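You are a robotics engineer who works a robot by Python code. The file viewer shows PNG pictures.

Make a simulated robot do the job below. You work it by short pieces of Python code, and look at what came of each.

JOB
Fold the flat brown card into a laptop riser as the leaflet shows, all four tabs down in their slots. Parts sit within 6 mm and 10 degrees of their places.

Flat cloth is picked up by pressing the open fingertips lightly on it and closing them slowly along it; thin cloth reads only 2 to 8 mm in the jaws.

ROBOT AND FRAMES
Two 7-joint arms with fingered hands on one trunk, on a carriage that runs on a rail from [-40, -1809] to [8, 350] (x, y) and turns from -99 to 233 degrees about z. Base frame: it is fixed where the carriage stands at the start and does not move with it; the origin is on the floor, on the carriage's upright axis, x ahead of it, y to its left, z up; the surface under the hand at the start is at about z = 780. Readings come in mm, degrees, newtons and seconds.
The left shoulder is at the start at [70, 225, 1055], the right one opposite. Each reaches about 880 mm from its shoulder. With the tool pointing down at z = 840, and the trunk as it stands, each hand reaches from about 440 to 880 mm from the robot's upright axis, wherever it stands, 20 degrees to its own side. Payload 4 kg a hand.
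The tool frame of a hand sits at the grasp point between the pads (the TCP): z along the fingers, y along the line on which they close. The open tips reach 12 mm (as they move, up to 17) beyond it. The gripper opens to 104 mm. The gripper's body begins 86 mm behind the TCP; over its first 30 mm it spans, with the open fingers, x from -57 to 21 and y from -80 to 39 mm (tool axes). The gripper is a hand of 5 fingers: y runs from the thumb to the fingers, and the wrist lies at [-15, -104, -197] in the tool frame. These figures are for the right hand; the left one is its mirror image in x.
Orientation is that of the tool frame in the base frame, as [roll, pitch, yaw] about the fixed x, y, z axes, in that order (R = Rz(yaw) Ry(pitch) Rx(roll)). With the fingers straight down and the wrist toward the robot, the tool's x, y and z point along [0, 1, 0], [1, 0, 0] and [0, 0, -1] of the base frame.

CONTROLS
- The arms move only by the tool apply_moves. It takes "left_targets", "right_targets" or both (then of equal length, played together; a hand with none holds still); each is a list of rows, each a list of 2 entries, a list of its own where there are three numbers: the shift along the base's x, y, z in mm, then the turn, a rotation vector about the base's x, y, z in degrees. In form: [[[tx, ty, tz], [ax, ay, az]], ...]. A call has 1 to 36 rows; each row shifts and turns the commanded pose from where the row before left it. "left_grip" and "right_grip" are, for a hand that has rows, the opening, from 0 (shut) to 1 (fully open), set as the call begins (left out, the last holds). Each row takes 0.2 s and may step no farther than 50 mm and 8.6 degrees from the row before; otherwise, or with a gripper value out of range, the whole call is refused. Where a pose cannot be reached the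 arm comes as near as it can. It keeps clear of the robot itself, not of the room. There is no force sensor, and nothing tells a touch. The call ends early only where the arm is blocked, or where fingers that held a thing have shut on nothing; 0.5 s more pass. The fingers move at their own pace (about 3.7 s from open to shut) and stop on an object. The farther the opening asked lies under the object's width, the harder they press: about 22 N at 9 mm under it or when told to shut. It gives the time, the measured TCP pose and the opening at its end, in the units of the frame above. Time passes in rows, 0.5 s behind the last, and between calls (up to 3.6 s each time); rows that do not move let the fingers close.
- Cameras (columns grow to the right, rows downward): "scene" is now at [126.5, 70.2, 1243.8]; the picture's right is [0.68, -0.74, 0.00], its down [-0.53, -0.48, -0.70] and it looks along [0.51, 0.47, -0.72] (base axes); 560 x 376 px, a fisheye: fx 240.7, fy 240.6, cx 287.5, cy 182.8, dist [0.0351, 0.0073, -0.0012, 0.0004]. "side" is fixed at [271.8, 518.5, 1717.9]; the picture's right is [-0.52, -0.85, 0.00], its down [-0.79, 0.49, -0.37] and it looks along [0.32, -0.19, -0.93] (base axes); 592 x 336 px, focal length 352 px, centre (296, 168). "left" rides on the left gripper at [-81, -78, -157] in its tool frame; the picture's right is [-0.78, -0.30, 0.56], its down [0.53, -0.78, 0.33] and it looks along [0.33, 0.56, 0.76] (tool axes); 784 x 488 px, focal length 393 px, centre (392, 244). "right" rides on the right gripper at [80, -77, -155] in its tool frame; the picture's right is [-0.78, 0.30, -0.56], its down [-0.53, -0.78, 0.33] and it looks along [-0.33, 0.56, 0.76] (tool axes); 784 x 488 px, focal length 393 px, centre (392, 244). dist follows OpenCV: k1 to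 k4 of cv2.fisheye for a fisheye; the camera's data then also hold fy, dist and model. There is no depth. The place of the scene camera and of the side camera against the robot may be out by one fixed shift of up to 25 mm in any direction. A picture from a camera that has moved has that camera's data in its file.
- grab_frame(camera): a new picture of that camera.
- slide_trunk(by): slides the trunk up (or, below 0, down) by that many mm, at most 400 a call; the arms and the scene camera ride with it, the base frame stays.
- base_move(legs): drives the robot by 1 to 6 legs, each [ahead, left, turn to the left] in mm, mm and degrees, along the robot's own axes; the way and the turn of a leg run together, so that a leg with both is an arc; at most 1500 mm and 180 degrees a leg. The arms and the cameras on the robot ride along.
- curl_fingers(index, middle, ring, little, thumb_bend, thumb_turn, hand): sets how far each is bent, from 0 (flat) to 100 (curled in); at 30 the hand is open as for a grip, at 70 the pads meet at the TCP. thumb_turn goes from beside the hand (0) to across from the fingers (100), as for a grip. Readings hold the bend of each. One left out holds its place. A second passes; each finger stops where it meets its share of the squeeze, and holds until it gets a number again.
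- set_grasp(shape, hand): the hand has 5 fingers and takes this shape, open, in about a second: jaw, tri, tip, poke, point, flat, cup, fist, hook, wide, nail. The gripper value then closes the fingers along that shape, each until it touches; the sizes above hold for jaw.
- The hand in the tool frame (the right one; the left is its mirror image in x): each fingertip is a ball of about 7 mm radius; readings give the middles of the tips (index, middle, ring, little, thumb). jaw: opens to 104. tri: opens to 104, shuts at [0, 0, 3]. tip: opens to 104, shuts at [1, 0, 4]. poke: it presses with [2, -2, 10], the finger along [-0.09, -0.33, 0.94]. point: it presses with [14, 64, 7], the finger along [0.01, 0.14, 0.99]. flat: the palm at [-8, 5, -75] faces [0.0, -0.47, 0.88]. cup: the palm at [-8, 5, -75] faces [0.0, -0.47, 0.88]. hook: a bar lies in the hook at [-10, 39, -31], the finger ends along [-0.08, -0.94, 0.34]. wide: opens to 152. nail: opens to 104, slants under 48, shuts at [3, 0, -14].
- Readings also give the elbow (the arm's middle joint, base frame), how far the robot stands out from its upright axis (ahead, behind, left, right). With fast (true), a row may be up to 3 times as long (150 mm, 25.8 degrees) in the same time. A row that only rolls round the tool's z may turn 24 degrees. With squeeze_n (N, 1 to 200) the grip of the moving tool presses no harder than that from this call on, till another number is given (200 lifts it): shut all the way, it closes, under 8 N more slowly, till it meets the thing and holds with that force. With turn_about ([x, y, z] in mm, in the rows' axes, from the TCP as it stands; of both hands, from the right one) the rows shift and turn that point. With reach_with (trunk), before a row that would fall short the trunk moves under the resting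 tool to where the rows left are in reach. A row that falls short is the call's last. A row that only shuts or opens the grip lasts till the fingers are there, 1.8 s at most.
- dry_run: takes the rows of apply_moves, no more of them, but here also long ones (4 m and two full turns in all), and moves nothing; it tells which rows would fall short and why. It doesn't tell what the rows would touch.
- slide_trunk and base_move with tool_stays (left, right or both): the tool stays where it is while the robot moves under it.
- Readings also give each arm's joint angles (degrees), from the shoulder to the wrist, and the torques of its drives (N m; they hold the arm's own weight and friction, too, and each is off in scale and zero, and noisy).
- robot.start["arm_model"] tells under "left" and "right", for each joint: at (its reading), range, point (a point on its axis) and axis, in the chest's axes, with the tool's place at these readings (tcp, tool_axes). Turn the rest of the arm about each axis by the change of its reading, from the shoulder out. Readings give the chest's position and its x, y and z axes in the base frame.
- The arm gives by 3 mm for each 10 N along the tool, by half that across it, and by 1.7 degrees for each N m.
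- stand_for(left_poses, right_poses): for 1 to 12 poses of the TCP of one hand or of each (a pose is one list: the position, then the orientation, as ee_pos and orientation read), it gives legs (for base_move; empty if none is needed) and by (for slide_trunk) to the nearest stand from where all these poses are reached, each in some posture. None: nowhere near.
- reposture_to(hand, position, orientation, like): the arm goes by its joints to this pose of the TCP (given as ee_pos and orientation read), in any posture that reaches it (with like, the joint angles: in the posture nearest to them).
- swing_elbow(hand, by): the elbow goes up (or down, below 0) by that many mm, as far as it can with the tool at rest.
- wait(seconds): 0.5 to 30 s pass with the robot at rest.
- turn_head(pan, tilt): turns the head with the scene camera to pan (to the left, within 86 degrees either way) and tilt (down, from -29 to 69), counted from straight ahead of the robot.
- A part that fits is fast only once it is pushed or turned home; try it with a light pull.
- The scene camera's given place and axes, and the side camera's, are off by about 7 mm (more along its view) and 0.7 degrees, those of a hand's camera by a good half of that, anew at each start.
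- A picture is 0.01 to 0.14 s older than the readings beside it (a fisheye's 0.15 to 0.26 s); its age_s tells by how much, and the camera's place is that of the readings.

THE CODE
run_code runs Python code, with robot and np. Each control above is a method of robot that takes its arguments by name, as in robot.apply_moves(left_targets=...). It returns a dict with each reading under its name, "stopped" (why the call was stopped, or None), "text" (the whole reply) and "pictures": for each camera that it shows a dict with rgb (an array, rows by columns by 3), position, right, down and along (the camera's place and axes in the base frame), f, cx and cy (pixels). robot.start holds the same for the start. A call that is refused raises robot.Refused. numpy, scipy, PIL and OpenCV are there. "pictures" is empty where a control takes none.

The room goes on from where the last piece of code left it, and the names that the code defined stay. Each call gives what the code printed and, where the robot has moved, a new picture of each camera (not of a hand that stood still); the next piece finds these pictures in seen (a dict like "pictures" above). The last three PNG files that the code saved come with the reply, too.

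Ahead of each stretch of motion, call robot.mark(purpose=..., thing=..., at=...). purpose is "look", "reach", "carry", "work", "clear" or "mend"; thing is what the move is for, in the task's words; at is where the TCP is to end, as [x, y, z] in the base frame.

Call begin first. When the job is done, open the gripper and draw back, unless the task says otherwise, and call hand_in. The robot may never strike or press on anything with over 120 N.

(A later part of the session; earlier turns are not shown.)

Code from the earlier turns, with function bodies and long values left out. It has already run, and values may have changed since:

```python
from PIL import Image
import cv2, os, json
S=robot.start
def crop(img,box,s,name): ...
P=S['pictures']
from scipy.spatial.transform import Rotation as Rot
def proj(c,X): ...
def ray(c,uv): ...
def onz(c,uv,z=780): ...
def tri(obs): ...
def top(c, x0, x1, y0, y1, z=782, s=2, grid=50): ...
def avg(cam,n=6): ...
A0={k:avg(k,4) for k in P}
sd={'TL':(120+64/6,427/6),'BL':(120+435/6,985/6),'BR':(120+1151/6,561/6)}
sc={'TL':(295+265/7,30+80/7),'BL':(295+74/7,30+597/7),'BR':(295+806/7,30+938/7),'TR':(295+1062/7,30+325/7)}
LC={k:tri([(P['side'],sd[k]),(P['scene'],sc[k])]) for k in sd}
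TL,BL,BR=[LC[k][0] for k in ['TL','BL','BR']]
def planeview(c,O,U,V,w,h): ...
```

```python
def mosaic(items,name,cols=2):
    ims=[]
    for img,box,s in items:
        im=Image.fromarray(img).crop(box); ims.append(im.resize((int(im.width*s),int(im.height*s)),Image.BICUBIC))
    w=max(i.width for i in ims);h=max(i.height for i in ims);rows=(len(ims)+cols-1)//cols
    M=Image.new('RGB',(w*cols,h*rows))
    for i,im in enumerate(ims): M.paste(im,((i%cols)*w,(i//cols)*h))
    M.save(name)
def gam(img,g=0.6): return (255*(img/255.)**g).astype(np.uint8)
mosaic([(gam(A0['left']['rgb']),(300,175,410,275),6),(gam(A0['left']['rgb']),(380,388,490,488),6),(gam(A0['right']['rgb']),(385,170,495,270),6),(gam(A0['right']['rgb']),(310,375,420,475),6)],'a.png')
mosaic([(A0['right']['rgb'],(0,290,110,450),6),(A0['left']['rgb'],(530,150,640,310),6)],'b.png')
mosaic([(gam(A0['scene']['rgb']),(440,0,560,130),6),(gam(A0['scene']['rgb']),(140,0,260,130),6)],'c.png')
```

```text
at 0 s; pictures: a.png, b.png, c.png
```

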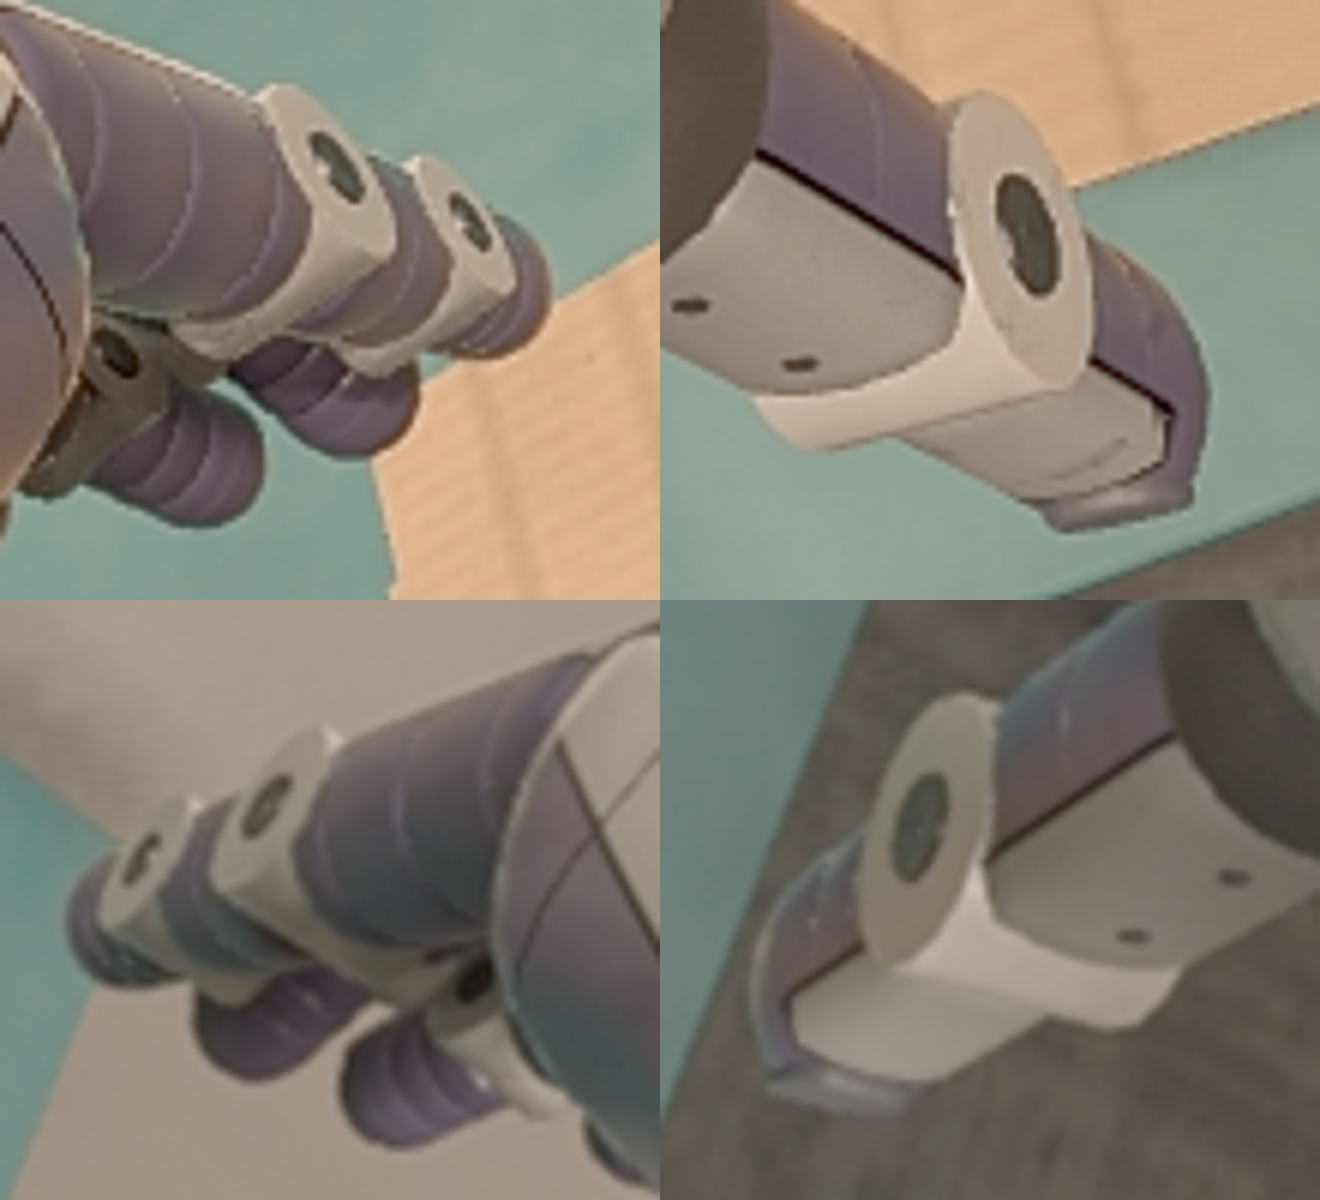

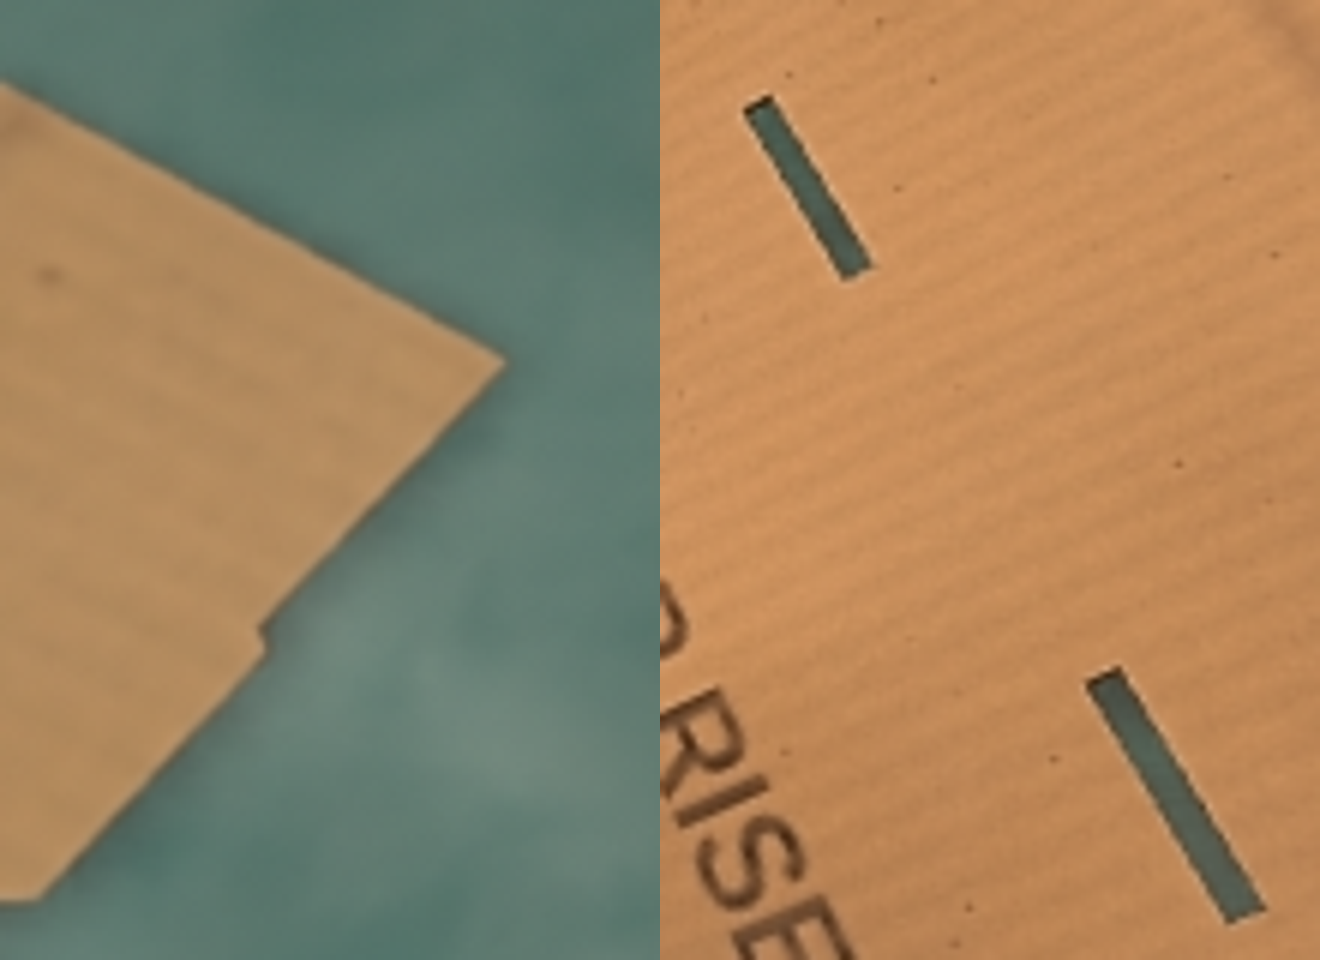

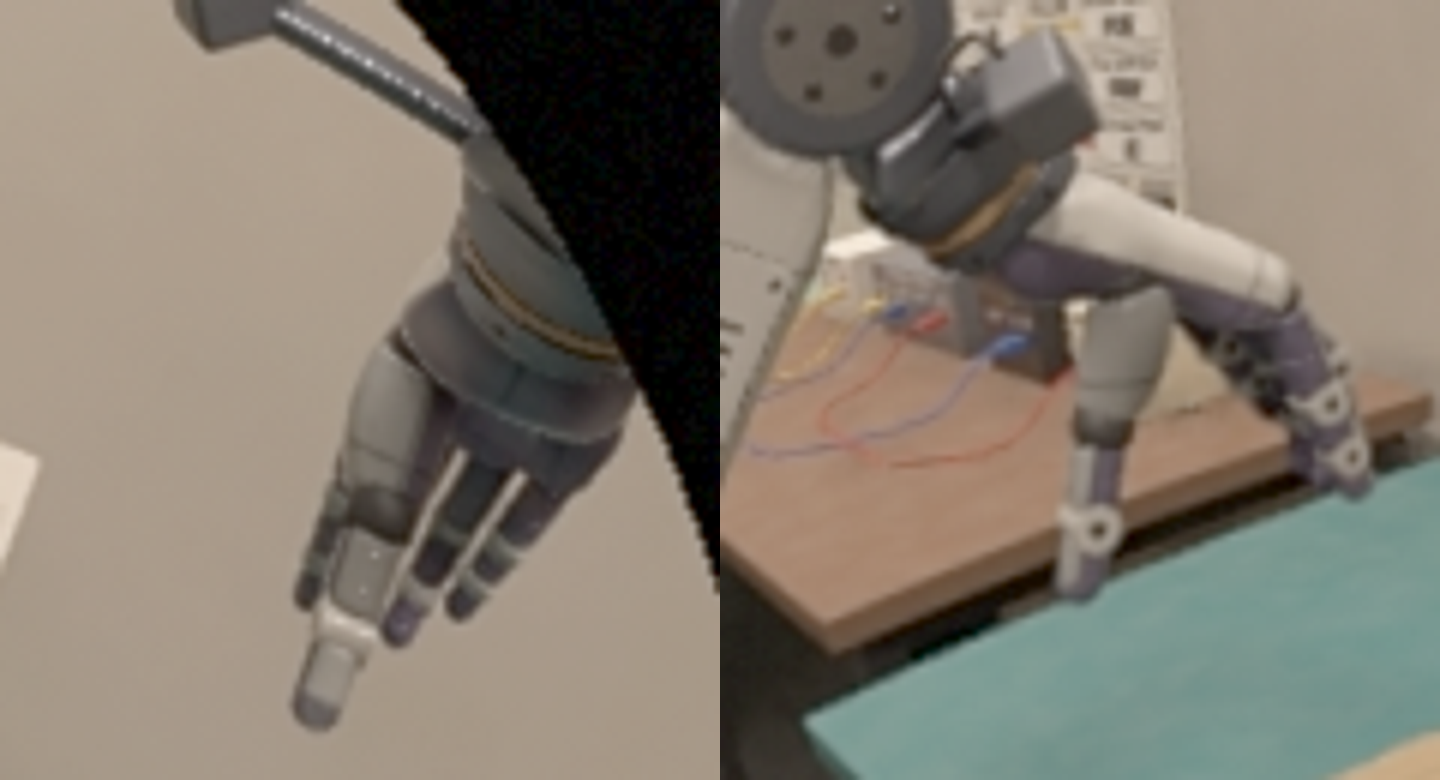

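```python
from scipy.optimize import least_squares
np.set_printoptions(precision=1,suppress=True,linewidth=160)
AM=S['arm_model']
def fk(h,q,chest=np.zeros(3)):
    m=AM[h];R=np.eye(3);t=np.zeros(3);pts=[]
    for i in range(7):
        p=np.array(m['point'][i]);a=np.array(m['axis'][i]);a=a/np.linalg.norm(a)
        pts.append(R@p+t+chest)
        Ri=Rot.from_rotvec(a*np.radians(q[i]-m['at'][i])).as_matrix()
        t=t+R@(p-Ri@p);R=R@Ri
    return R@np.array(m['tcp'])+t+chest,R@np.array(m['tool_axes']).T,np.array(pts)
def ori(a,tau,roll=0):
    a=np.radians(a);tau=np.radians(tau);f=np.array([np.cos(a),np.sin(a),0]);Z=np.array([0,0,1.])
    z=-Z*np.cos(tau)+f*np.sin(tau);y=f*np.cos(tau)+Z*np.sin(tau)
    return Rot.from_rotvec(f*np.radians(roll)).as_matrix()@np.stack([np.cross(y,z),y,z],1)
def rpy(R): return Rot.from_matrix(R).as_euler('xyz',degrees=True)
def Rof(o): return Rot.from_euler('xyz',o,degrees=True).as_matrix()
def ik(h,p,R,q0,chest):
    rg=np.array(AM[h]['range']);mid=rg.mean(1);half=(rg[:,1]-rg[:,0])/2
    def f(q):
        pp,RR,_=fk(h,q,chest)
        return np.r_[pp-p,Rot.from_matrix(RR@R.T).as_rotvec()*300,0.01*(q-q0),0.6*((q-mid)/half)**3]
    r=least_squares(f,np.clip(q0,rg[:,0]+1,rg[:,1]-1),bounds=(rg[:,0],rg[:,1]),max_nfev=40)
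    return r.x,np.linalg.norm(r.fun[:6])
def interp(p0,R0,p1,R1,n):
    rv=Rot.from_matrix(R1@R0.T).as_rotvec()
    return [(p0+(p1-p0)*k/n,Rot.from_rotvec(rv*k/n).as_matrix()@R0) for k in range(1,n+1)]
def simpath(h,keys,q,chest):
    p,R,_=fk(h,q,chest)
    for name,p1,R1 in keys:
        e=0
        for pp,RR in interp(p,R,np.array(p1,float),R1,6):
            q,er=ik(h,pp,RR,q,chest);e=max(e,er)
        p,R,pts=fk(h,q,chest);print(h,name,q,'err %.1f'%e,'elbow',pts[3],'wrist',pts[5])
def tipat(tip,R,off): return np.array(tip,float)-R@np.array(off,float),R
print('table corners',onz(P['side'],(476,175)),onz(P['side'],(346,17)),onz(P['side'],(11,172)),onz(P['right'],(400,212)))
for zc in [1155,1255]:
    ch=np.array([8,350,zc]);print(zc)
    o=[10,86,-10];ol=[-10,86,-10]
    simpath('right',[('under',*tipat([290,165,772],ori(75,25),o)),('pre',*tipat([320,190,830],ori(75,25),o)),('up',*tipat([350,330,915],ori(75,0),o)),('down',*tipat([380,450,800],ori(75,-20),o)),('slot',*tipat([380,400,795],ori(75,-25),o)),
       ('holdwall',[400,540,792],ori(75,0)),('holdbase',[440,460,792],ori(30,0))],np.array(S['right_joint angles']),ch)
    simpath('left',[('press',[480,360,792],ori(-80,0)),('drag',[410,360,792],ori(-75,0)),('base',[450,560,792],ori(-75,0)),
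       ('under',*tipat([290,650,772],ori(-75,25),ol)),('up',*tipat([350,590,850],ori(-75,0),ol)),('down',*tipat([380,520,795],ori(-75,-25),ol))],np.array(S['left_joint angles']),ch)
```

```text
table corners [ 304.  -103.6  780. ] [ 980.5 -121.3  780. ] [1007.9 1022.3  780. ] [ 961.8 -107.3  780. ]
1155
right under [  81.1   80.6 -147.   111.9 -164.   -32.3 -161. ] err 14.9 elbow [ 140.7 -208.7 1128.2] wrist [246.6 -82.1 853.3]
right pre [  89.1   80.7 -147.   119.  -164.   -25.6 -155.1] err 31.6 elbow [ 143.6 -208.7 1137.2] wrist [272.9 -47.3 892.1]
right up [ 110.7   58.2 -126.   142.1 -105.3   33.8 -168.3] err 22.9 elbow [ 262.9 -155.2 1212.2] wrist [ 324.9  139.5 1102.3]
right down [  90.5   18.9 -111.8  117.  -108.3   55.4 -151.3] err 0.0 elbow [ 405.8   32.8 1150.6] wrist [ 374.4  332.5 1041.2]
right slot [  90.4   24.6 -111.2  119.5 -105.5   60.5 -156.4] err 0.0 elbow [ 394.9    0.5 1149.8] wrist [ 380.   303.2 1045.3]
right holdwall [  80.3    2.  -109.1   96.8 -124.5   39.6 -143.7] err 0.0 elbow [ 412.5  132.2 1091.2] wrist [387.5 435.2 989.3]
right holdbase [  75.5    9.7 -105.9  107.7 -147.4   69.4  -96.7] err 0.0 elbow [ 404.2   86.8 1064.9] wrist [357.  394.8 989.3]
left press [-66.  147.   37.2 116.1 115.9  -7.3 -28.4] err 88.0 elbow [ 351.   750.  1259.1] wrist [ 441.7  532.8 1041.5]
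left drag [-66.  147.   35.7 126.   37.8  -9.6  53.7] err 73.1 elbow [ 350.9  750.3 1258.7] wrist [ 387.2  524.2 1034.4]
left base [-62.4 139.7  15.6 111.3  18.9  13.   58.7] err 0.0 elbow [ 320.   790.5 1259.7] wrist [437.4 664.8 989.2]
left under [-42.7  90.2 -17.2  96.4  -2.5  52.3  34.8] err 0.0 elbow [  88.7  915.  1138.4] wrist [248.9 899.6 861.1]
left up [-24.3 120.4 -21.8 124.7 -12.4  22.9  69.8] err 0.0 elbow [ 163.1  871.9 1298.5] wrist [ 324.8  780.5 1037.2]
left down [-49.8 147.   10.5 128.2 -86.2  17.  172. ] err 1.0 elbow [ 310.1  757.  1325.2] wrist [ 380.8  617.4 1045.4]
1255
right under [  41.8   70.3 -113.4   94.4 -163.4  -36.7 -165. ] err 0.0 elbow [ 160.2 -188.8 1151.2] wrist [249.  -84.7 861.2]
right pre [  60.4   73.2 -125.2  105.2 -164.   -30.1 -158.9] err 0.0 elbow [ 171.2 -195.8 1188.8] wrist [279.  -59.7 919.2]
right up [  92.5   54.3 -128.8  134.9 -131.4   28.1 -157.9] err 0.0 elbow [ 289.4 -142.  1251.6] wrist [ 324.9  139.5 1102.3]
right down [  79.    16.4 -117.6  108.1 -120.4   49.8 -151.1] err 0.0 elbow [ 401.2   46.  1182.5] wrist [ 374.4  332.5 1041.2]
right slot [  80.5   21.2 -118.8  110.7 -117.1   53.  -155.2] err 0.0 elbow [ 395.4   18.6 1192.2] wrist [ 380.   303.2 1045.3]
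right holdwall [  68.6   -0.1 -113.5   85.4 -133.    33.  -145.8] err 0.0 elbow [ 391.6  144.1 1123.7] wrist [387.5 435.2 989.3]
right holdbase [  61.1    9.2 -106.7   96.3 -160.    63.1  -99.7] err 0.0 elbow [ 371.7   89.6 1086.4] wrist [357.  394.8 989.3]
left press [-66.  147.   28.2 117.3  51.    1.4  32.1] err 160.0 elbow [ 350.4  752.2 1357. ] wrist [ 425.6  565.5 1107.4]
left drag [-66.  147.   26.  125.2 160.2   7.5 -73.9] err 147.7 elbow [ 350.2  752.8 1356.5] wrist [ 380.9  560.9 1101.5]
left base [-66.  147.    7.1 110.6  67.3  17.1  11. ] err 64.7 elbow [ 347.8  758.  1353.4] wrist [ 418.3  675.3 1051.8]
left under [-17.9  66.5 -30.4  78.  -28.4  59.2  45.7] err 65.2 elbow [  50.   882.8 1112. ] wrist [248.9 899.6 861.1]
left up [  2.9  85.7 -42.3 115.1 -70.7  35.6 108.1] err 0.0 elbow [  94.8  913.  1216.9] wrist [ 324.8  780.5 1037.2]
left down [  20.6   56.3  -47.6  119.  -123.    76.6  153.9] err 0.0 elbow [ 161.3  849.7 1071.8] wrist [ 379.9  616.8 1045.2]
at 0 s; pictures: none, as the robot has not moved
```

```python
def ik(h,p,R,q0,chest,qn=np.array([25,45,-30,100,60,-60,0.]),w=np.array([1,1,1,0,.2,.5,.2])*0.02):
    rg=np.array(AM[h]['range']);mid=rg.mean(1);half=(rg[:,1]-rg[:,0])/2
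    def f(q):
        pp,RR,_=fk(h,q,chest)
        return np.r_[pp-p,Rot.from_matrix(RR@R.T).as_rotvec()*300,0.005*(q-q0),w*(q-qn),1.0*((q-mid)/half)**7]
    r=least_squares(f,np.clip(q0,rg[:,0]+1,rg[:,1]-1),bounds=(rg[:,0],rg[:,1]),max_nfev=150)
    return r.x,np.linalg.norm(r.fun[:6])
for zc in [1155,1255,1330]:
    ch=np.array([8,350,zc]);print(zc)
    simpath('right',[('under',*tipat([290,165,772],ori(75,25),o)),('pre',*tipat([320,190,830],ori(75,25),o)),('up',*tipat([350,330,915],ori(75,0),o)),('down',*tipat([380,450,800],ori(75,-20),o)),('slot',*tipat([380,400,795],ori(75,-25),o)),
       ('holdwall',[400,540,792],ori(75,0)),('holdbase',[440,460,792],ori(30,0))],np.array([25,45,-30,100,60,-60,0.]),ch)
    simpath('left',[('press',[480,360,792],ori(-80,0)),('drag',[410,360,792],ori(-75,0)),('base',[450,560,792],ori(-75,0)),
       ('under',*tipat([290,650,772],ori(-75,25),ol)),('up',*tipat([350,590,850],ori(-75,0),ol)),('down',*tipat([380,520,795],ori(-75,-25),ol))],np.array(S['left_joint angles']),ch)
```

```text
1155
right under [-40.4  52.1   7.1 112.7 115.3 -55.3 -96.1] err 0.0 elbow [ -40.8 -144.9  984.6] wrist [249.  -84.7 861.2]
right pre [-32.5  43.3  13.7 120.9 103.1 -66.2 -77.5] err 0.0 elbow [ -36.9 -111.5  938.5] wrist [279.  -59.7 919.2]
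right up [ 28.   47.2 -33.7 142.1  70.6 -82.7  -5.6] err 0.0 elbow [ 204.9 -117.   951.7] wrist [ 324.8  139.5 1102.3]
right down [  40.1   15.5  -60.8  117.    47.2 -100.1    2.8] err 0.0 elbow [299.7  50.8 907.3] wrist [ 374.3  332.4 1041.1]
right slot [  42.7   21.6  -61.4  119.5   52.  -102.4    3. ] err 0.0 elbow [303.8  16.1 924.5] wrist [ 379.9  303.2 1045.2]
right holdwall [ 32.   -3.3 -59.2  96.8  32.6 -77.6  -6.6] err 0.0 elbow [266.3 161.7 873.6] wrist [387.4 435.1 989.3]
right holdbase [ 26.6   2.4 -58.1 107.7   5.1 -87.4  33.1] err 0.0 elbow [240.  127.8 855.5] wrist [356.9 394.7 989.2]
left press [ 33.4  21.9 -44.3 102.3  58.6 -77.5 -29.6] err 0.0 elbow [266.7 688.9 895.3] wrist [476.5 465.5 989.2]
left drag [ 25.8  26.3 -46.5 117.6  50.3 -77.  -16.3] err 0.0 elbow [225.7 712.9 880.9] wrist [397.4 464.8 989.2]
left base [ 20.   52.  -30.4 111.3  79.1 -69.5 -42.2] err 0.0 elbow [168.7 836.6 956.8] wrist [437.4 664.8 989.2]
left under [ -37.5   46.5   22.4   96.4  116.6  -78.8 -102.7] err 0.2 elbow [-46.3 827.  962.6] wrist [248.9 899.6 861.2]
left up [-18.   46.7  22.9 124.7  86.7 -91.9 -56.2] err 0.0 elbow [ 25.4 827.8 932.9] wrist [ 324.8  780.4 1037.2]
left down [ 23.9  56.8 -35.3 128.4  66.4 -91.9 -22.5] err 0.0 elbow [172.5 853.1 982.5] wrist [ 379.9  616.8 1045.2]
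1255
right under [ -20.9   60.   -28.1   94.5  137.1  -43.6 -121.5] err 0.0 elbow [  30.8 -164.6 1082.2] wrist [249.  -84.7 861.2]
right pre [ -16.1   66.7  -31.   105.2  136.5  -36.9 -111.3] err 0.0 elbow [  54.7 -183.3 1112.1] wrist [279.  -59.7 919.2]
right up [ 14.1  48.2 -39.2 134.9  58.1 -69.9 -16.6] err 0.0 elbow [ 150.8 -119.9 1029.8] wrist [ 324.8  139.5 1102.3]
right down [ 25.   14.  -57.4 108.1  33.2 -91.6 -10.6] err 0.0 elbow [229.2  59.2 957. ] wrist [ 374.3  332.4 1041.1]
right slot [ 26.2  19.1 -56.9 110.7  36.1 -95.4 -10.9] err 0.0 elbow [232.1  29.7 966.7] wrist [ 379.9  303.2 1045.2]
right holdwall [ 23.9  -3.3 -58.7  85.4  28.6 -64.7 -15.9] err 0.0 elbow [224.8 161.6 949.9] wrist [387.4 435.1 989.3]
right holdbase [ 18.5   3.2 -58.   96.3  -1.1 -71.1  31.5] err 0.0 elbow [195.9 122.7 935.5] wrist [356.9 394.7 989.2]
left press [ 26.5  19.7 -45.6  91.   55.3 -67.1 -40.4] err 0.0 elbow [235.6 676.  970.5] wrist [476.5 465.5 989.2]
left drag [ 17.9  25.  -48.2 105.9  46.1 -64.7 -26.8] err 0.0 elbow [187.4 705.2 959.9] wrist [397.4 464.8 989.2]
left base [ 15.   46.7 -34.8  99.8  75.5 -60.8 -52.9] err 0.0 elbow [ 156.5  814.8 1026.3] wrist [437.4 664.8 989.2]
left under [ -23.2   61.4  -18.3   78.   141.8  -62.5 -128.6] err 0.0 elbow [  29.3  870.5 1092.8] wrist [248.9 899.6 861.2]
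left up [  5.3  85.9 -44.8 115.1 109.5 -35.3 -72. ] err 0.0 elbow [  95.7  913.1 1218. ] wrist [ 324.8  780.4 1037.2]
left down [ 14.1  52.3 -38.7 119.   54.6 -81.5 -29.4] err 0.0 elbow [ 146.3  836.3 1047.5] wrist [ 379.9  616.8 1045.2]
1330
right under [ -14.4   48.1  -30.5   77.1  132.4  -51.  -127.2] err 0.0 elbow [  36.5 -121.4 1098.6] wrist [249.  -84.7 861.2]
right pre [ -12.9   54.4  -32.2   90.5  130.7  -43.7 -116. ] err 0.0 elbow [  48.4 -145.3 1124.9] wrist [279.  -59.7 919.2]
right up [  8.   46.5 -42.9 125.9  52.8 -60.6 -24.2] err 0.0 elbow [ 126.3 -112.1 1090.3] wrist [ 324.8  139.5 1102.3]
right down [ 18.6  12.5 -56.2  98.1  27.6 -81.7 -17.7] err 0.0 elbow [ 195.4   67.7 1015.5] wrist [ 374.3  332.5 1041.1]
right slot [ 18.8  16.9 -55.  100.9  29.  -86.2 -18.6] err 0.0 elbow [ 195.3   42.1 1021.2] wrist [ 379.9  303.2 1045.2]
right holdwall [ 20.4  -5.2 -57.6  72.9  28.4 -53.7 -23.6] err 0.0 elbow [ 205.6  172.6 1017.8] wrist [387.4 435.1 989.3]
right holdbase [ 14.8   1.9 -57.1  84.3  -4.9 -58.2  31.5] err 0.0 elbow [ 175.5  130.7 1003.8] wrist [356.9 394.7 989.2]
left press [ 23.5  16.2 -45.9  78.7  55.4 -59.1 -50.3] err 0.0 elbow [ 222.5  656.1 1032.5] wrist [476.5 465.5 989.2]
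left drag [ 14.4  22.1 -48.7  93.9  45.9 -55.6 -35.7] err 0.0 elbow [ 170.5  688.8 1022.6] wrist [397.4 464.8 989.2]
left base [ 13.4  41.  -37.1  87.8  75.2 -55.4 -62.9] err 0.0 elbow [ 155.   788.9 1076.5] wrist [437.4 664.8 989.2]
left under [ -10.8   50.   -25.    58.5  135.5  -69.3 -134.6] err 0.0 elbow [  53.5  830.  1105.5] wrist [248.9 899.6 861.2]
left up [ -1.7  73.6 -40.2 104.8 102.9 -37.3 -76.3] err 0.0 elbow [  90.1  897.6 1221.5] wrist [ 324.8  780.4 1037.2]
left down [ 10.1  47.5 -41.4 108.8  48.6 -73.4 -34.7] err 0.0 elbow [ 135.   816.9 1097.2] wrist [ 379.9  616.8 1045.2]
at 0 s; pictures: none, as the robot has not moved
```

```python
robot.mark(purpose="reach",thing="flat brown card",at=[383,848,1218])
r=robot.base_move(legs=[[7,345,0]]);print(r['text'])
V1={k:avg(k,2) for k in P}
r=robot.slide_trunk(by=180);print(r['stopped'])
r=robot.turn_head(pan=5,tilt=58);print(r['text'])
```

```text
clock: 2.9
left_ee_pos: [381.4, 842.2, 1039.2]
left_orientation: [-179.9, 0.1, 90.1]
left_finger_gap: 103.8
left_shape: jaw
left_bend: [30.0, 30.0, 30.0, 30.0, 30.0, 97.0]
left_fingertips: [[-6.5, 58.2, 2.9], [11.1, 59.1, 4.1], [28.5, 59.9, 0.4], [43.0, 57.1, -19.8], [-0.8, -59.8, 1.8]]
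left_joint angles: [-2.9, 75.1, 53.7, 113.4, 84.3, -106.1, 11.6]
left_joint torques: [4.49, 14.41, 4.1, 0.08, 0.11, 0.57, 0.09]
left_elbow: [84.3, 902.4, 981.6]
right_ee_pos: [632.8, 354.4, 1103.0]
right_orientation: [180.0, 0.1, 90.1]
right_finger_gap: 103.5
right_shape: jaw
right_bend: [30.0, 30.0, 30.0, 30.0, 30.0, 97.0]
right_fingertips: [[5.9, 58.2, 2.7], [-10.7, 58.6, 4.5], [-28.7, 58.3, 0.0], [-43.4, 56.6, -18.6], [0.3, -59.0, 2.0]]
right_joint angles: [110.2, 10.2, -76.4, 71.6, -109.1, 94.4, -121.3]
right_joint torques: [17.38, 1.01, 6.62, -0.47, -0.69, -0.52, -0.03]
right_elbow: [393.1, 80.4, 1176.0]
trunk travel left (down, up): [-550.0, 390.0]
robot x, y, heading: [5.8, 343.5, 0.2]
stands out: [701.0, 228.0, 620.0, 2374.0]
chest position: [7.2, 341.2, 1054.2]
chest axes: [[1.0, 0.001, -0.0001], [-0.001, 1.0, 0.0004], [0.0001, -0.0004, 1.0]]
head pan, tilt: [42.5, 45.8]
None
clock: 7.2
left_ee_pos: [380.6, 843.0, 1219.9]
left_orientation: [-179.9, 0.1, 90.1]
left_finger_gap: 103.8
left_shape: jaw
left_bend: [30.0, 30.0, 30.0, 30.0, 30.0, 97.0]
left_fingertips: [[-6.5, 58.2, 2.9], [11.1, 59.1, 4.1], [28.5, 59.9, 0.4], [43.0, 57.1, -19.8], [-0.8, -59.8, 1.8]]
left_joint angles: [-3.0, 75.2, 53.8, 113.3, 84.5, -106.1, 11.6]
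left_joint torques: [4.32, 14.64, 4.13, 0.08, 0.14, 0.59, 0.08]
left_elbow: [86.0, 899.5, 1161.9]
right_ee_pos: [631.3, 354.7, 1281.2]
right_orientation: [180.0, 0.1, 90.1]
right_finger_gap: 103.5
right_shape: jaw
right_bend: [30.0, 30.0, 30.0, 30.0, 30.0, 97.0]
right_fingertips: [[5.9, 58.2, 2.7], [-10.7, 58.6, 4.5], [-28.7, 58.3, 0.0], [-43.4, 56.6, -18.6], [0.3, -59.0, 2.0]]
right_joint angles: [110.3, 10.1, -76.4, 71.5, -109.0, 94.4, -121.3]
right_joint torques: [17.4, 0.99, 6.72, -0.56, -0.7, -0.46, -0.03]
right_elbow: [395.7, 77.5, 1356.5]
trunk travel left (down, up): [-730.0, 210.0]
robot x, y, heading: [5.8, 343.6, 0.2]
stands out: [701.0, 228.0, 620.0, 2374.0]
chest position: [7.1, 342.1, 1234.1]
chest axes: [[1.0, 0.001, 0.0], [-0.001, 1.0, 0.0], [0.0, 0.0, 1.0]]
head pan, tilt: [5.0, 58.0]
at 7 s; pictures: scene, right, left, side
```

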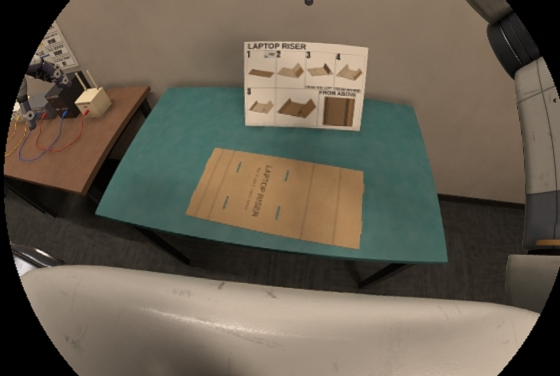

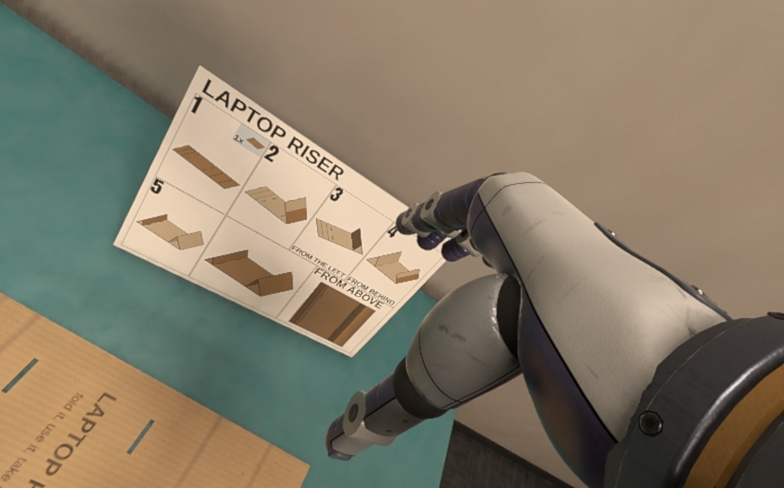

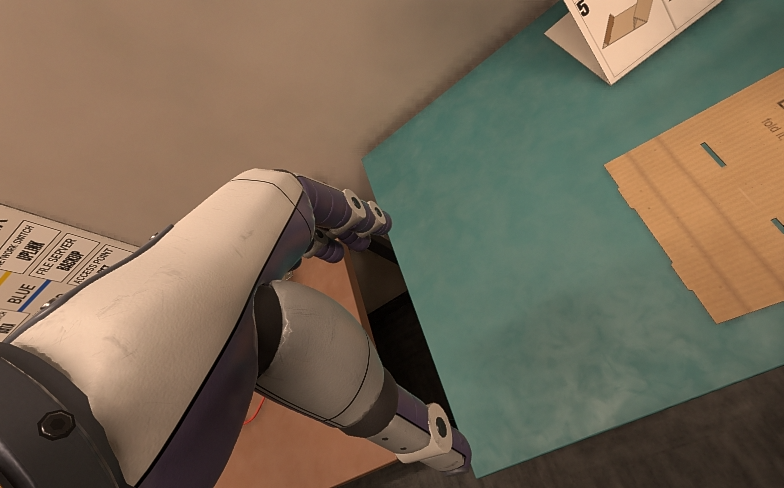

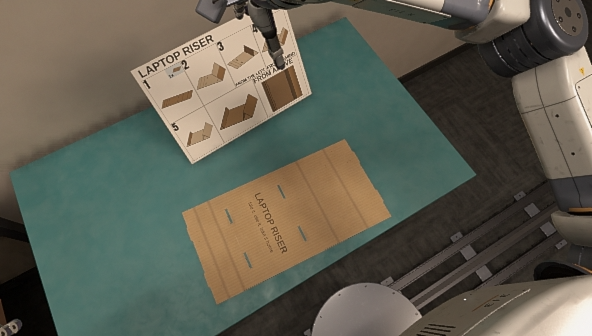

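```python
V2={k:avg(k,3) for k in P}
last=r
for k in V2: print(k,{a:b for a,b in V2[k].items() if a!='rgb'})
Image.fromarray(planeview(V1['right'],TL+[-10,-3,0],BR-BL,BL-TL,1500,1050)).save('a.png')
Image.fromarray(np.vstack([top(V2['right'],280,680,100,700,s=1.6),top(V2['left'],280,680,100,700,s=1.6)])).save('b.png')
Image.fromarray(np.vstack([top(V2['scene'],280,680,100,700,s=1.6),top(V2['side'],280,680,100,700,s=1.6)])).save('c.png')
```

```text
scene {'position': array([ 143.3,  349.9, 1402.7]), 'right': array([ 0.1, -1. ,  0. ]), 'down': array([-0.8, -0.1, -0.5]), 'along': array([ 0.5,  0. , -0.8]), 'f': 240.7, 'cx': 287.5, 'cy': 182.8, 'fy': 240.6, 'dist': array([ 0.,  0., -0.,  0.]), 'model': 'fisheye', 'age_s': 0.183}
right {'position': array([ 555.6,  435.7, 1436.9]), 'right': array([ 0.3, -0.8,  0.6]), 'down': array([-0.8, -0.5, -0.3]), 'along': array([ 0.6, -0.3, -0.8]), 'f': 392.8, 'cx': 392.0, 'cy': 244.0, 'age_s': 0.055}
left {'position': array([ 304.4,  762.4, 1376. ]), 'right': array([-0.3, -0.8, -0.6]), 'down': array([-0.8,  0.5, -0.3]), 'along': array([ 0.6,  0.3, -0.8]), 'f': 392.8, 'cx': 392.0, 'cy': 244.0, 'age_s': 0.054}
side {'position': array([ 271.8,  518.5, 1717.9]), 'right': array([-0.5, -0.9,  0. ]), 'down': array([-0.8,  0.5, -0.4]), 'along': array([ 0.3, -0.2, -0.9]), 'f': 351.7, 'cx': 296.0, 'cy': 168.0, 'age_s': 0.054}
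at 7 s; pictures: a.png, b.png, c.png
```

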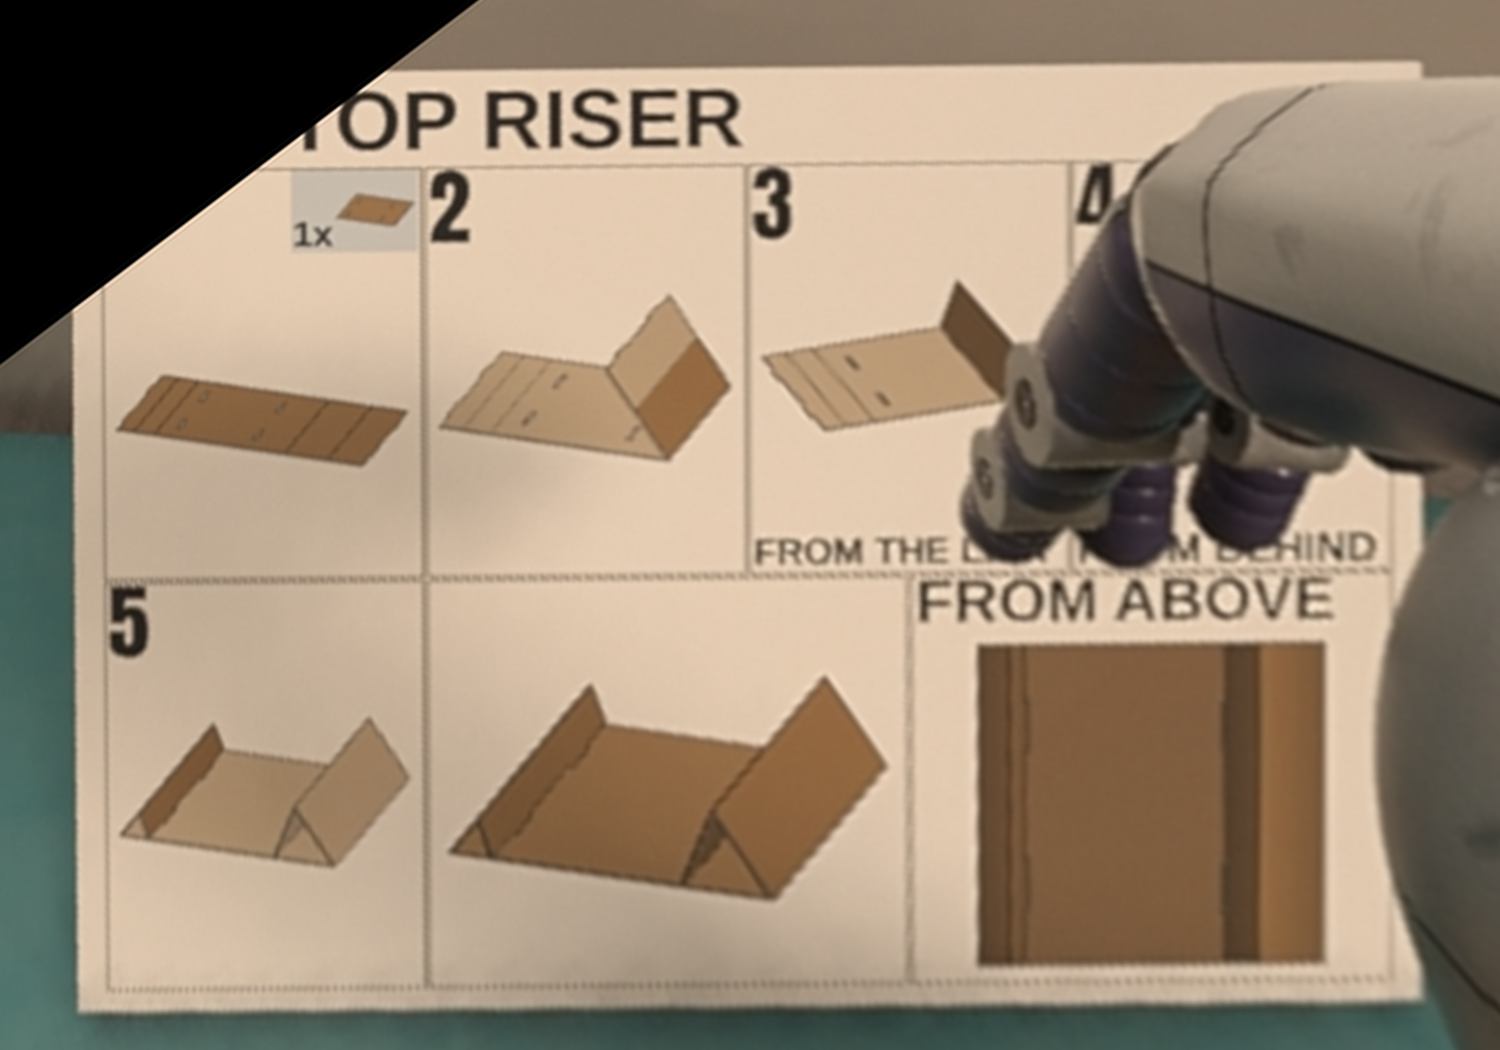

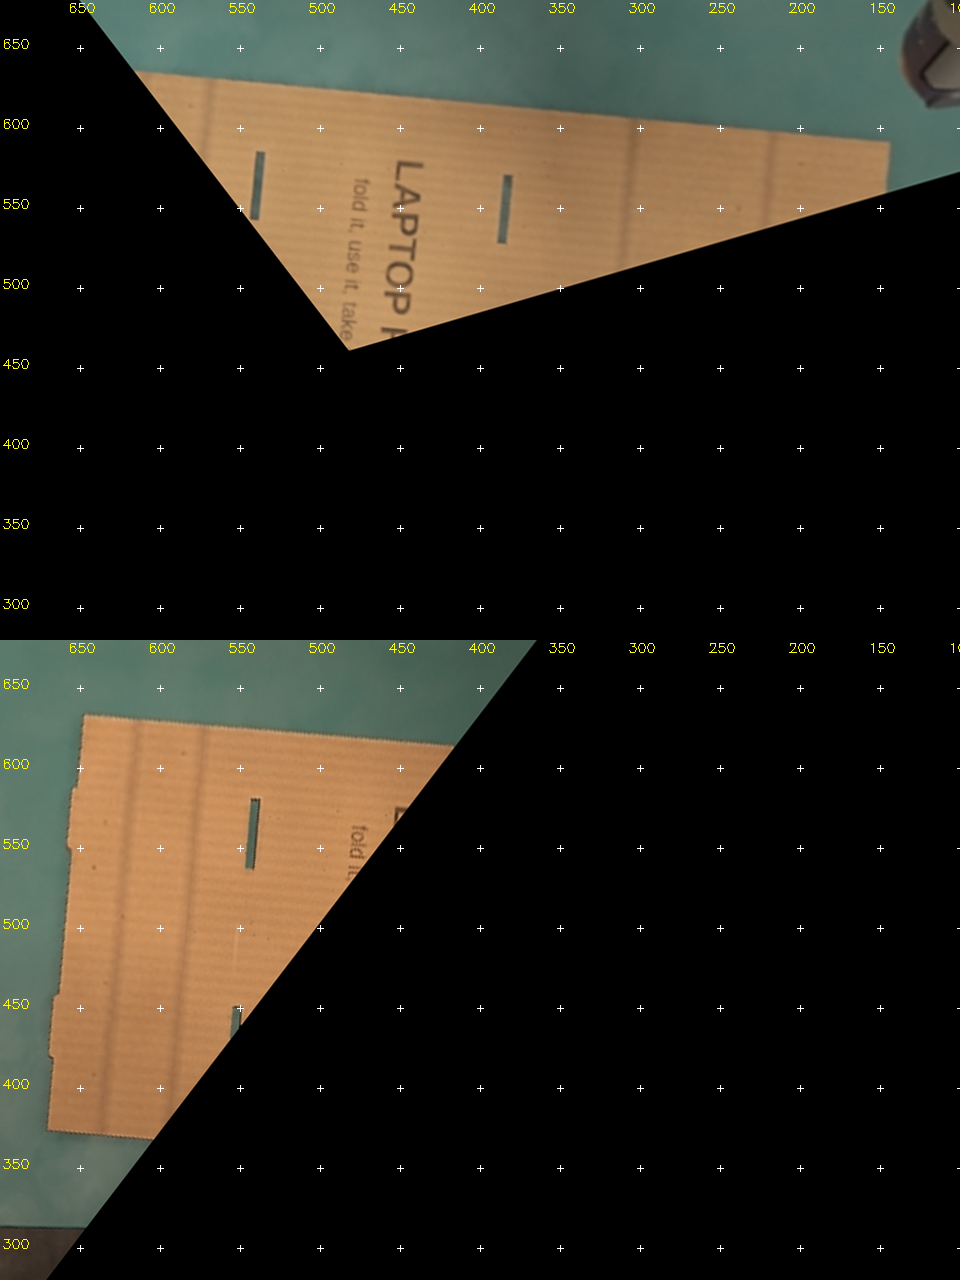

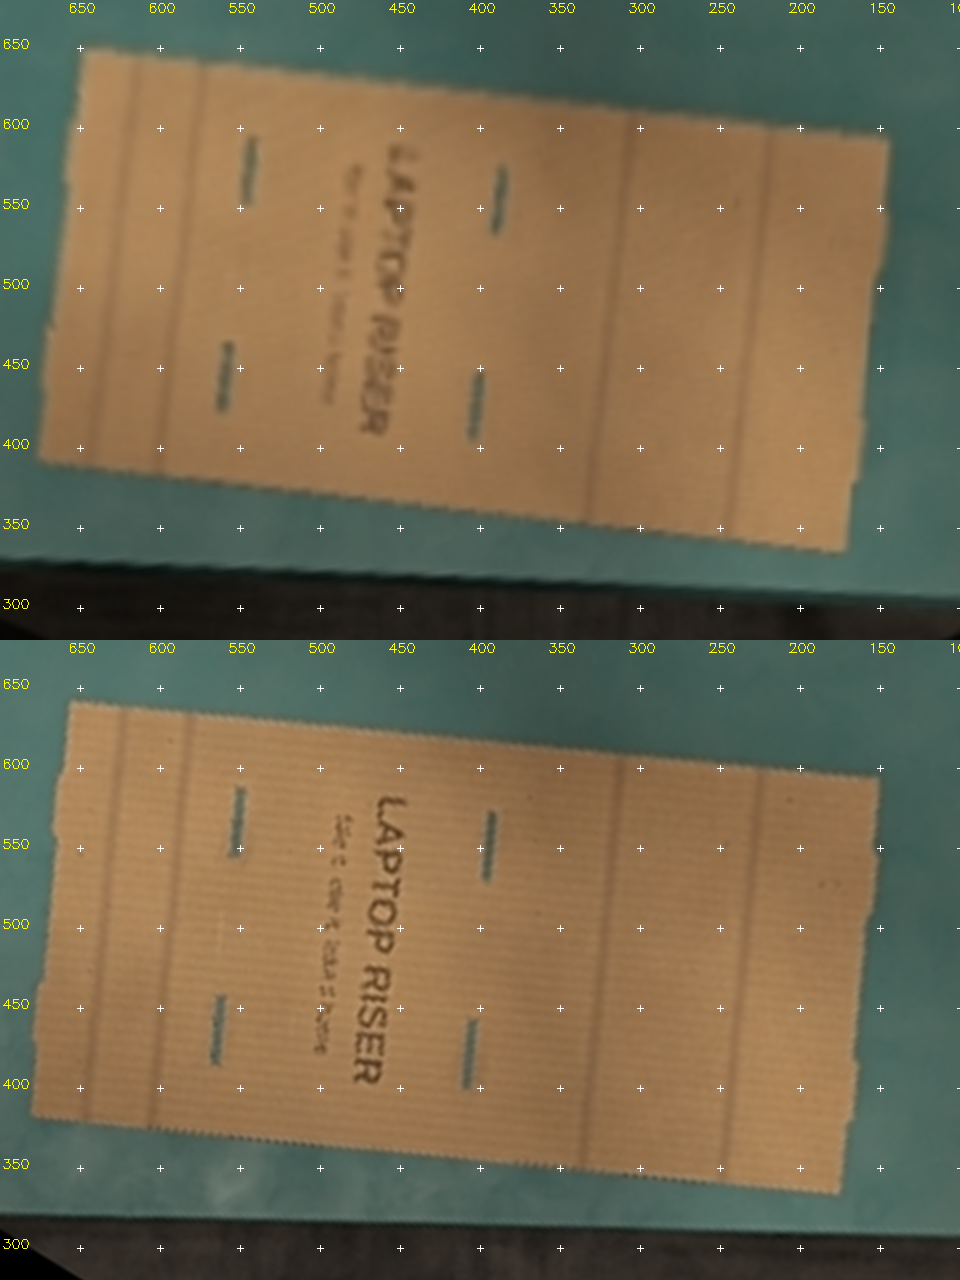

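```python
CMD={h:[np.array(last[h+'_ee_pos'],float),Rof(last[h+'_orientation'])] for h in ['left','right']}
LOG=[]
def pose(r,h): return np.array(r[h+'_ee_pos'],float),Rof(r[h+'_orientation'])
def tips(r,h):
    p,R=pose(r,h); return p+np.array(r[h+'_fingertips'])@R.T
def rows_of(h,poses):
    p,R=CMD[h];rows=[]
    for p1,R1 in poses:
        rows.append([(np.array(p1)-p).tolist(),Rot.from_matrix(R1@R.T).as_rotvec(degrees=True).tolist()]);p,R=np.array(p1,float),R1
    return rows
def smooth(h,keys,v=35,w=6.5,n=None,start=None):
    # flowing path through key poses, eased at both ends
    from scipy.interpolate import PchipInterpolator
    from scipy.spatial.transform import Slerp
    K=[tuple(start or CMD[h])]+[(np.array(p,float),R) for p,R in keys]
    d=[max(np.linalg.norm(b[0]-a[0])/v,np.degrees(Rot.from_matrix(b[1]@a[1].T).magnitude())/w,1e-3) for a,b in zip(K,K[1:])]
    s=np.r_[0,np.cumsum(d)];n=n or int(np.ceil(s[-1]*1.15))+1
    sp=np.minimum(1,np.minimum(np.arange(1,n+1),np.arange(n,0,-1))/3.);t=np.cumsum(sp)/sp.sum()*s[-1];t=np.minimum(t,s[-1])
    pp=PchipInterpolator(s,np.array([k[0] for k in K]))(t);RR=Slerp(s,Rot.from_matrix([k[1] for k in K]))(t).as_matrix()
    return list(zip(pp,RR))
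def dry(left=None,right=None):
    kw={h+'_targets':rows_of(h,ps) for h,ps in [('left',left),('right',right)] if ps}
    t=robot.dry_run(**kw)['text'];print(t);return t
def show(r,hs=('left','right')):
    for h in hs:
        p,R=pose(r,h);print(h,'tcp',p,'err',p-CMD[h][0],'rot err',Rot.from_matrix(R@CMD[h][1].T).as_rotvec(degrees=True),'bend',r[h+'_bend'],'q',r[h+'_joint angles'])
def go(left=None,right=None,quiet=False,**kw):
    global last
    hs=[]
    for h,ps in [('left',left),('right',right)]:
        if ps: kw[h+'_targets']=rows_of(h,ps);hs.append((h,ps))
    r=robot.apply_moves(**kw);last=r;LOG.append(r)
    for h,ps in hs: CMD[h]=[np.array(ps[-1][0],float),ps[-1][1]]
    if r['stopped']: print('STOPPED',r['stopped'],r['text'])
    if not quiet: show(r,[h for h,_ in hs])
    return r
def jac(h,q):
    p,R,_=fk(h,q);J=np.zeros((6,7))
    for i in range(7):
        q2=np.array(q,float);q2[i]+=0.01;p2,R2,_=fk(h,q2)
        J[:3,i]=(p2-p)/1000/np.radians(.01);J[3:,i]=Rot.from_matrix(R2@R.T).as_rotvec()/np.radians(.01)
    return J
def dforce(h,r0,r1):
    J=jac(h,r1[h+'_joint angles']);dt=np.array(r1[h+'_joint torques'])-np.array(r0[h+'_joint torques'])
    return -np.linalg.lstsq(J[:3].T,dt,rcond=None)[0]
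path=smooth('left',[([470,400,900],ori(-78,1)),([476,356,815],ori(-82,1))],v=42)
print(len(path));dry(left=path)
```

```text
19
left hand would fall short: row 15, 16, 17, 18, 19 (row 15: joint 1, 2 at its end (1 is at the shoulder); short by 16.0 mm and 2.0 degrees; another posture of the arm reaches the last pose; with reach_with the robot looks for a place from which the rows are in reach)
left fingertips at the last pose, as now bent (base frame): [[479.0, 297.0, 812.0], [496.0, 299.0, 811.0], [513.0, 300.0, 815.0], [527.0, 305.0, 834.0], [468.0, 414.0, 810.0]]
at 7 s; pictures: scene, side
```

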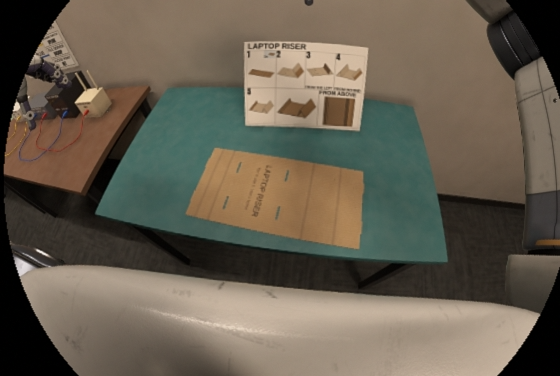

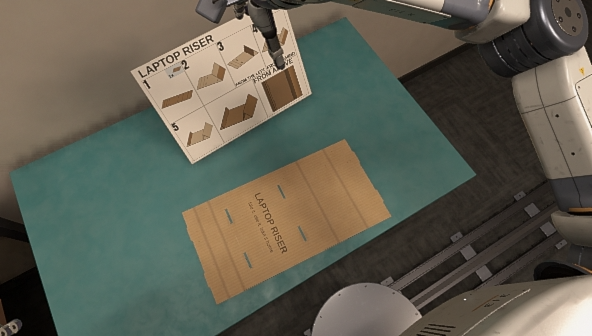

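```python
ch=np.array(last['chest position'])
def jpath(h,p,R,qg):
    q1,e=ik(h,np.array(p,float),R,np.array(qg,float),ch);q0=np.array(last[h+'_joint angles']);print(h,q1,e)
    for t in np.linspace(0,1,9):
        pp,RR,pts=fk(h,q0+(q1-q0)*t,ch);print('  ',pp,'wrist',pts[5],'elbow',pts[3])
    return q1
qL=jpath('left',[474,365,860],ori(-82,1),[26,20,-45,91,55,-67,-40])
qR=jpath('right',[270,50,870],ori(75,18),[-21,60,-28,95,137,-44,-121])
```

```text
left [ 31.4  23.9 -43.2 102.4  61.  -76.2 -34. ] 0.002309610114338661
   [ 381.4  842.3 1218.6] wrist [ 276.9  857.5 1415.7] elbow [  85.2  899.9 1162.4]
   [ 408.   833.3 1152.9] wrist [ 316.6  867.9 1354.1] elbow [  94.6  888.9 1123.9]
   [ 434.6  806.  1087.4] wrist [ 357.1  859.9 1290.2] elbow [ 109.   872.9 1087.7]
   [ 459.5  760.6 1026.3] wrist [ 396.5  832.3 1228.5] elbow [ 127.8  852.2 1054.8]
   [480.4 698.7 972.8] wrist [ 432.2  785.4 1173.3] elbow [ 150.2  827.  1026.6]
   [494.4 623.5 929.3] wrist [ 460.9  721.6 1127.5] elbow [ 175.2  797.8 1003.6]
   [499.2 539.4 896.7] wrist [ 479.2  644.9 1092.9] elbow [201.7 765.2 986.7]
   [492.7 451.4 874.3] wrist [ 484.1  560.4 1069.5] elbow [228.5 729.8 976. ]
   [474. 365. 860.] wrist [ 473.7  473.9 1055.4] elbow [254.5 692.3 971.7]
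right [  23.5   99.3  -76.6  123.2  163.6  -30.5 -126.4] 0.032480958961307795
   [ 631.7  354.9 1282.8] wrist [ 527.1  339.9 1480.1] elbow [ 392.6   76.7 1355.8]
   [ 559.8  384.9 1208.8] wrist [ 570.6  260.6 1394.5] elbow [ 395.9   12.1 1291.9]
   [ 512.9  383.6 1229. ] wrist [ 584.4  183.9 1300.5] elbow [ 374.6  -48.6 1231.5]
   [ 546.1  327.8 1265. ] wrist [ 568.3  112.3 1208.7] elbow [ 332.  -103.  1183.5]
   [ 623.2  224.8 1225.2] wrist [ 525.9   47.9 1128.7] elbow [ 274.3 -149.1 1155. ]
   [ 651.7  111.7 1090.6] wrist [ 463.7   -7.5 1067.7] elbow [ 209.9 -185.1 1150.3]
   [571.3  34.5 931.8] wrist [ 390.1  -52.7 1030. ] elbow [ 148.2 -209.7 1170.1]
   [412.3  18.6 845.5] wrist [ 313.8  -86.6 1016.7] elbow [  98.2 -222.1 1211.5]
   [270.  50. 870.] wrist [ 243.  -108.8 1025.4] elbow [  67.2 -221.6 1268.6]
at 7 s; pictures: none, as the robot has not moved
```

```python
def repost(h,p,R,like):
    global last
    r=robot.reposture_to(hand=h,position=[float(x) for x in p],orientation=rpy(R).tolist(),like=[float(x) for x in like]);last=r;LOG.append(r)
    CMD[h]=[np.array(p,float),R];print(r['stopped']);show(r,[h]);return r
robot.mark(purpose="reach",thing="flat brown card",at=[476,356,792])
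repost('left',[474,365,860],ori(-82,1),qL)
V3={'left':avg('left',1)}
r=go(left=smooth('left',[([476,356,806],ori(-82,1))],v=20))
V4={k:avg(k,2) for k in ['left','scene','side']}
print(tips(r,'left'),r['left_joint torques'])
```

```text
None
left tcp [473.6 365.  859.5] err [-0.4  0.  -0.5] rot err [ 0.2  0.  -0. ] bend [30.0, 30.0, 30.0, 30.0, 30.0, 97.0] q [31.8, 24.1, -44.1, 102.3, 61.0, -75.7, -33.5]
left tcp [475.9 356.  804.9] err [-0.1  0.  -1.1] rot err [ 0.2  0.1 -0. ] bend [30.0, 30.0, 30.0, 30.0, 30.0, 97.0] q [29.2, 22.1, -46.2, 95.2, 59.0, -69.7, -38.7]
[[477.6 297.4 802.8]
 [495.1 299.  801.6]
 [512.5 300.6 805.3]
 [526.4 305.7 825.4]
 [466.8 415.1 802.3]] [11.25, 0.44, 3.59, 6.54, 0.67, 0.5, 0.07]
at 12 s; pictures: scene, left, side
```

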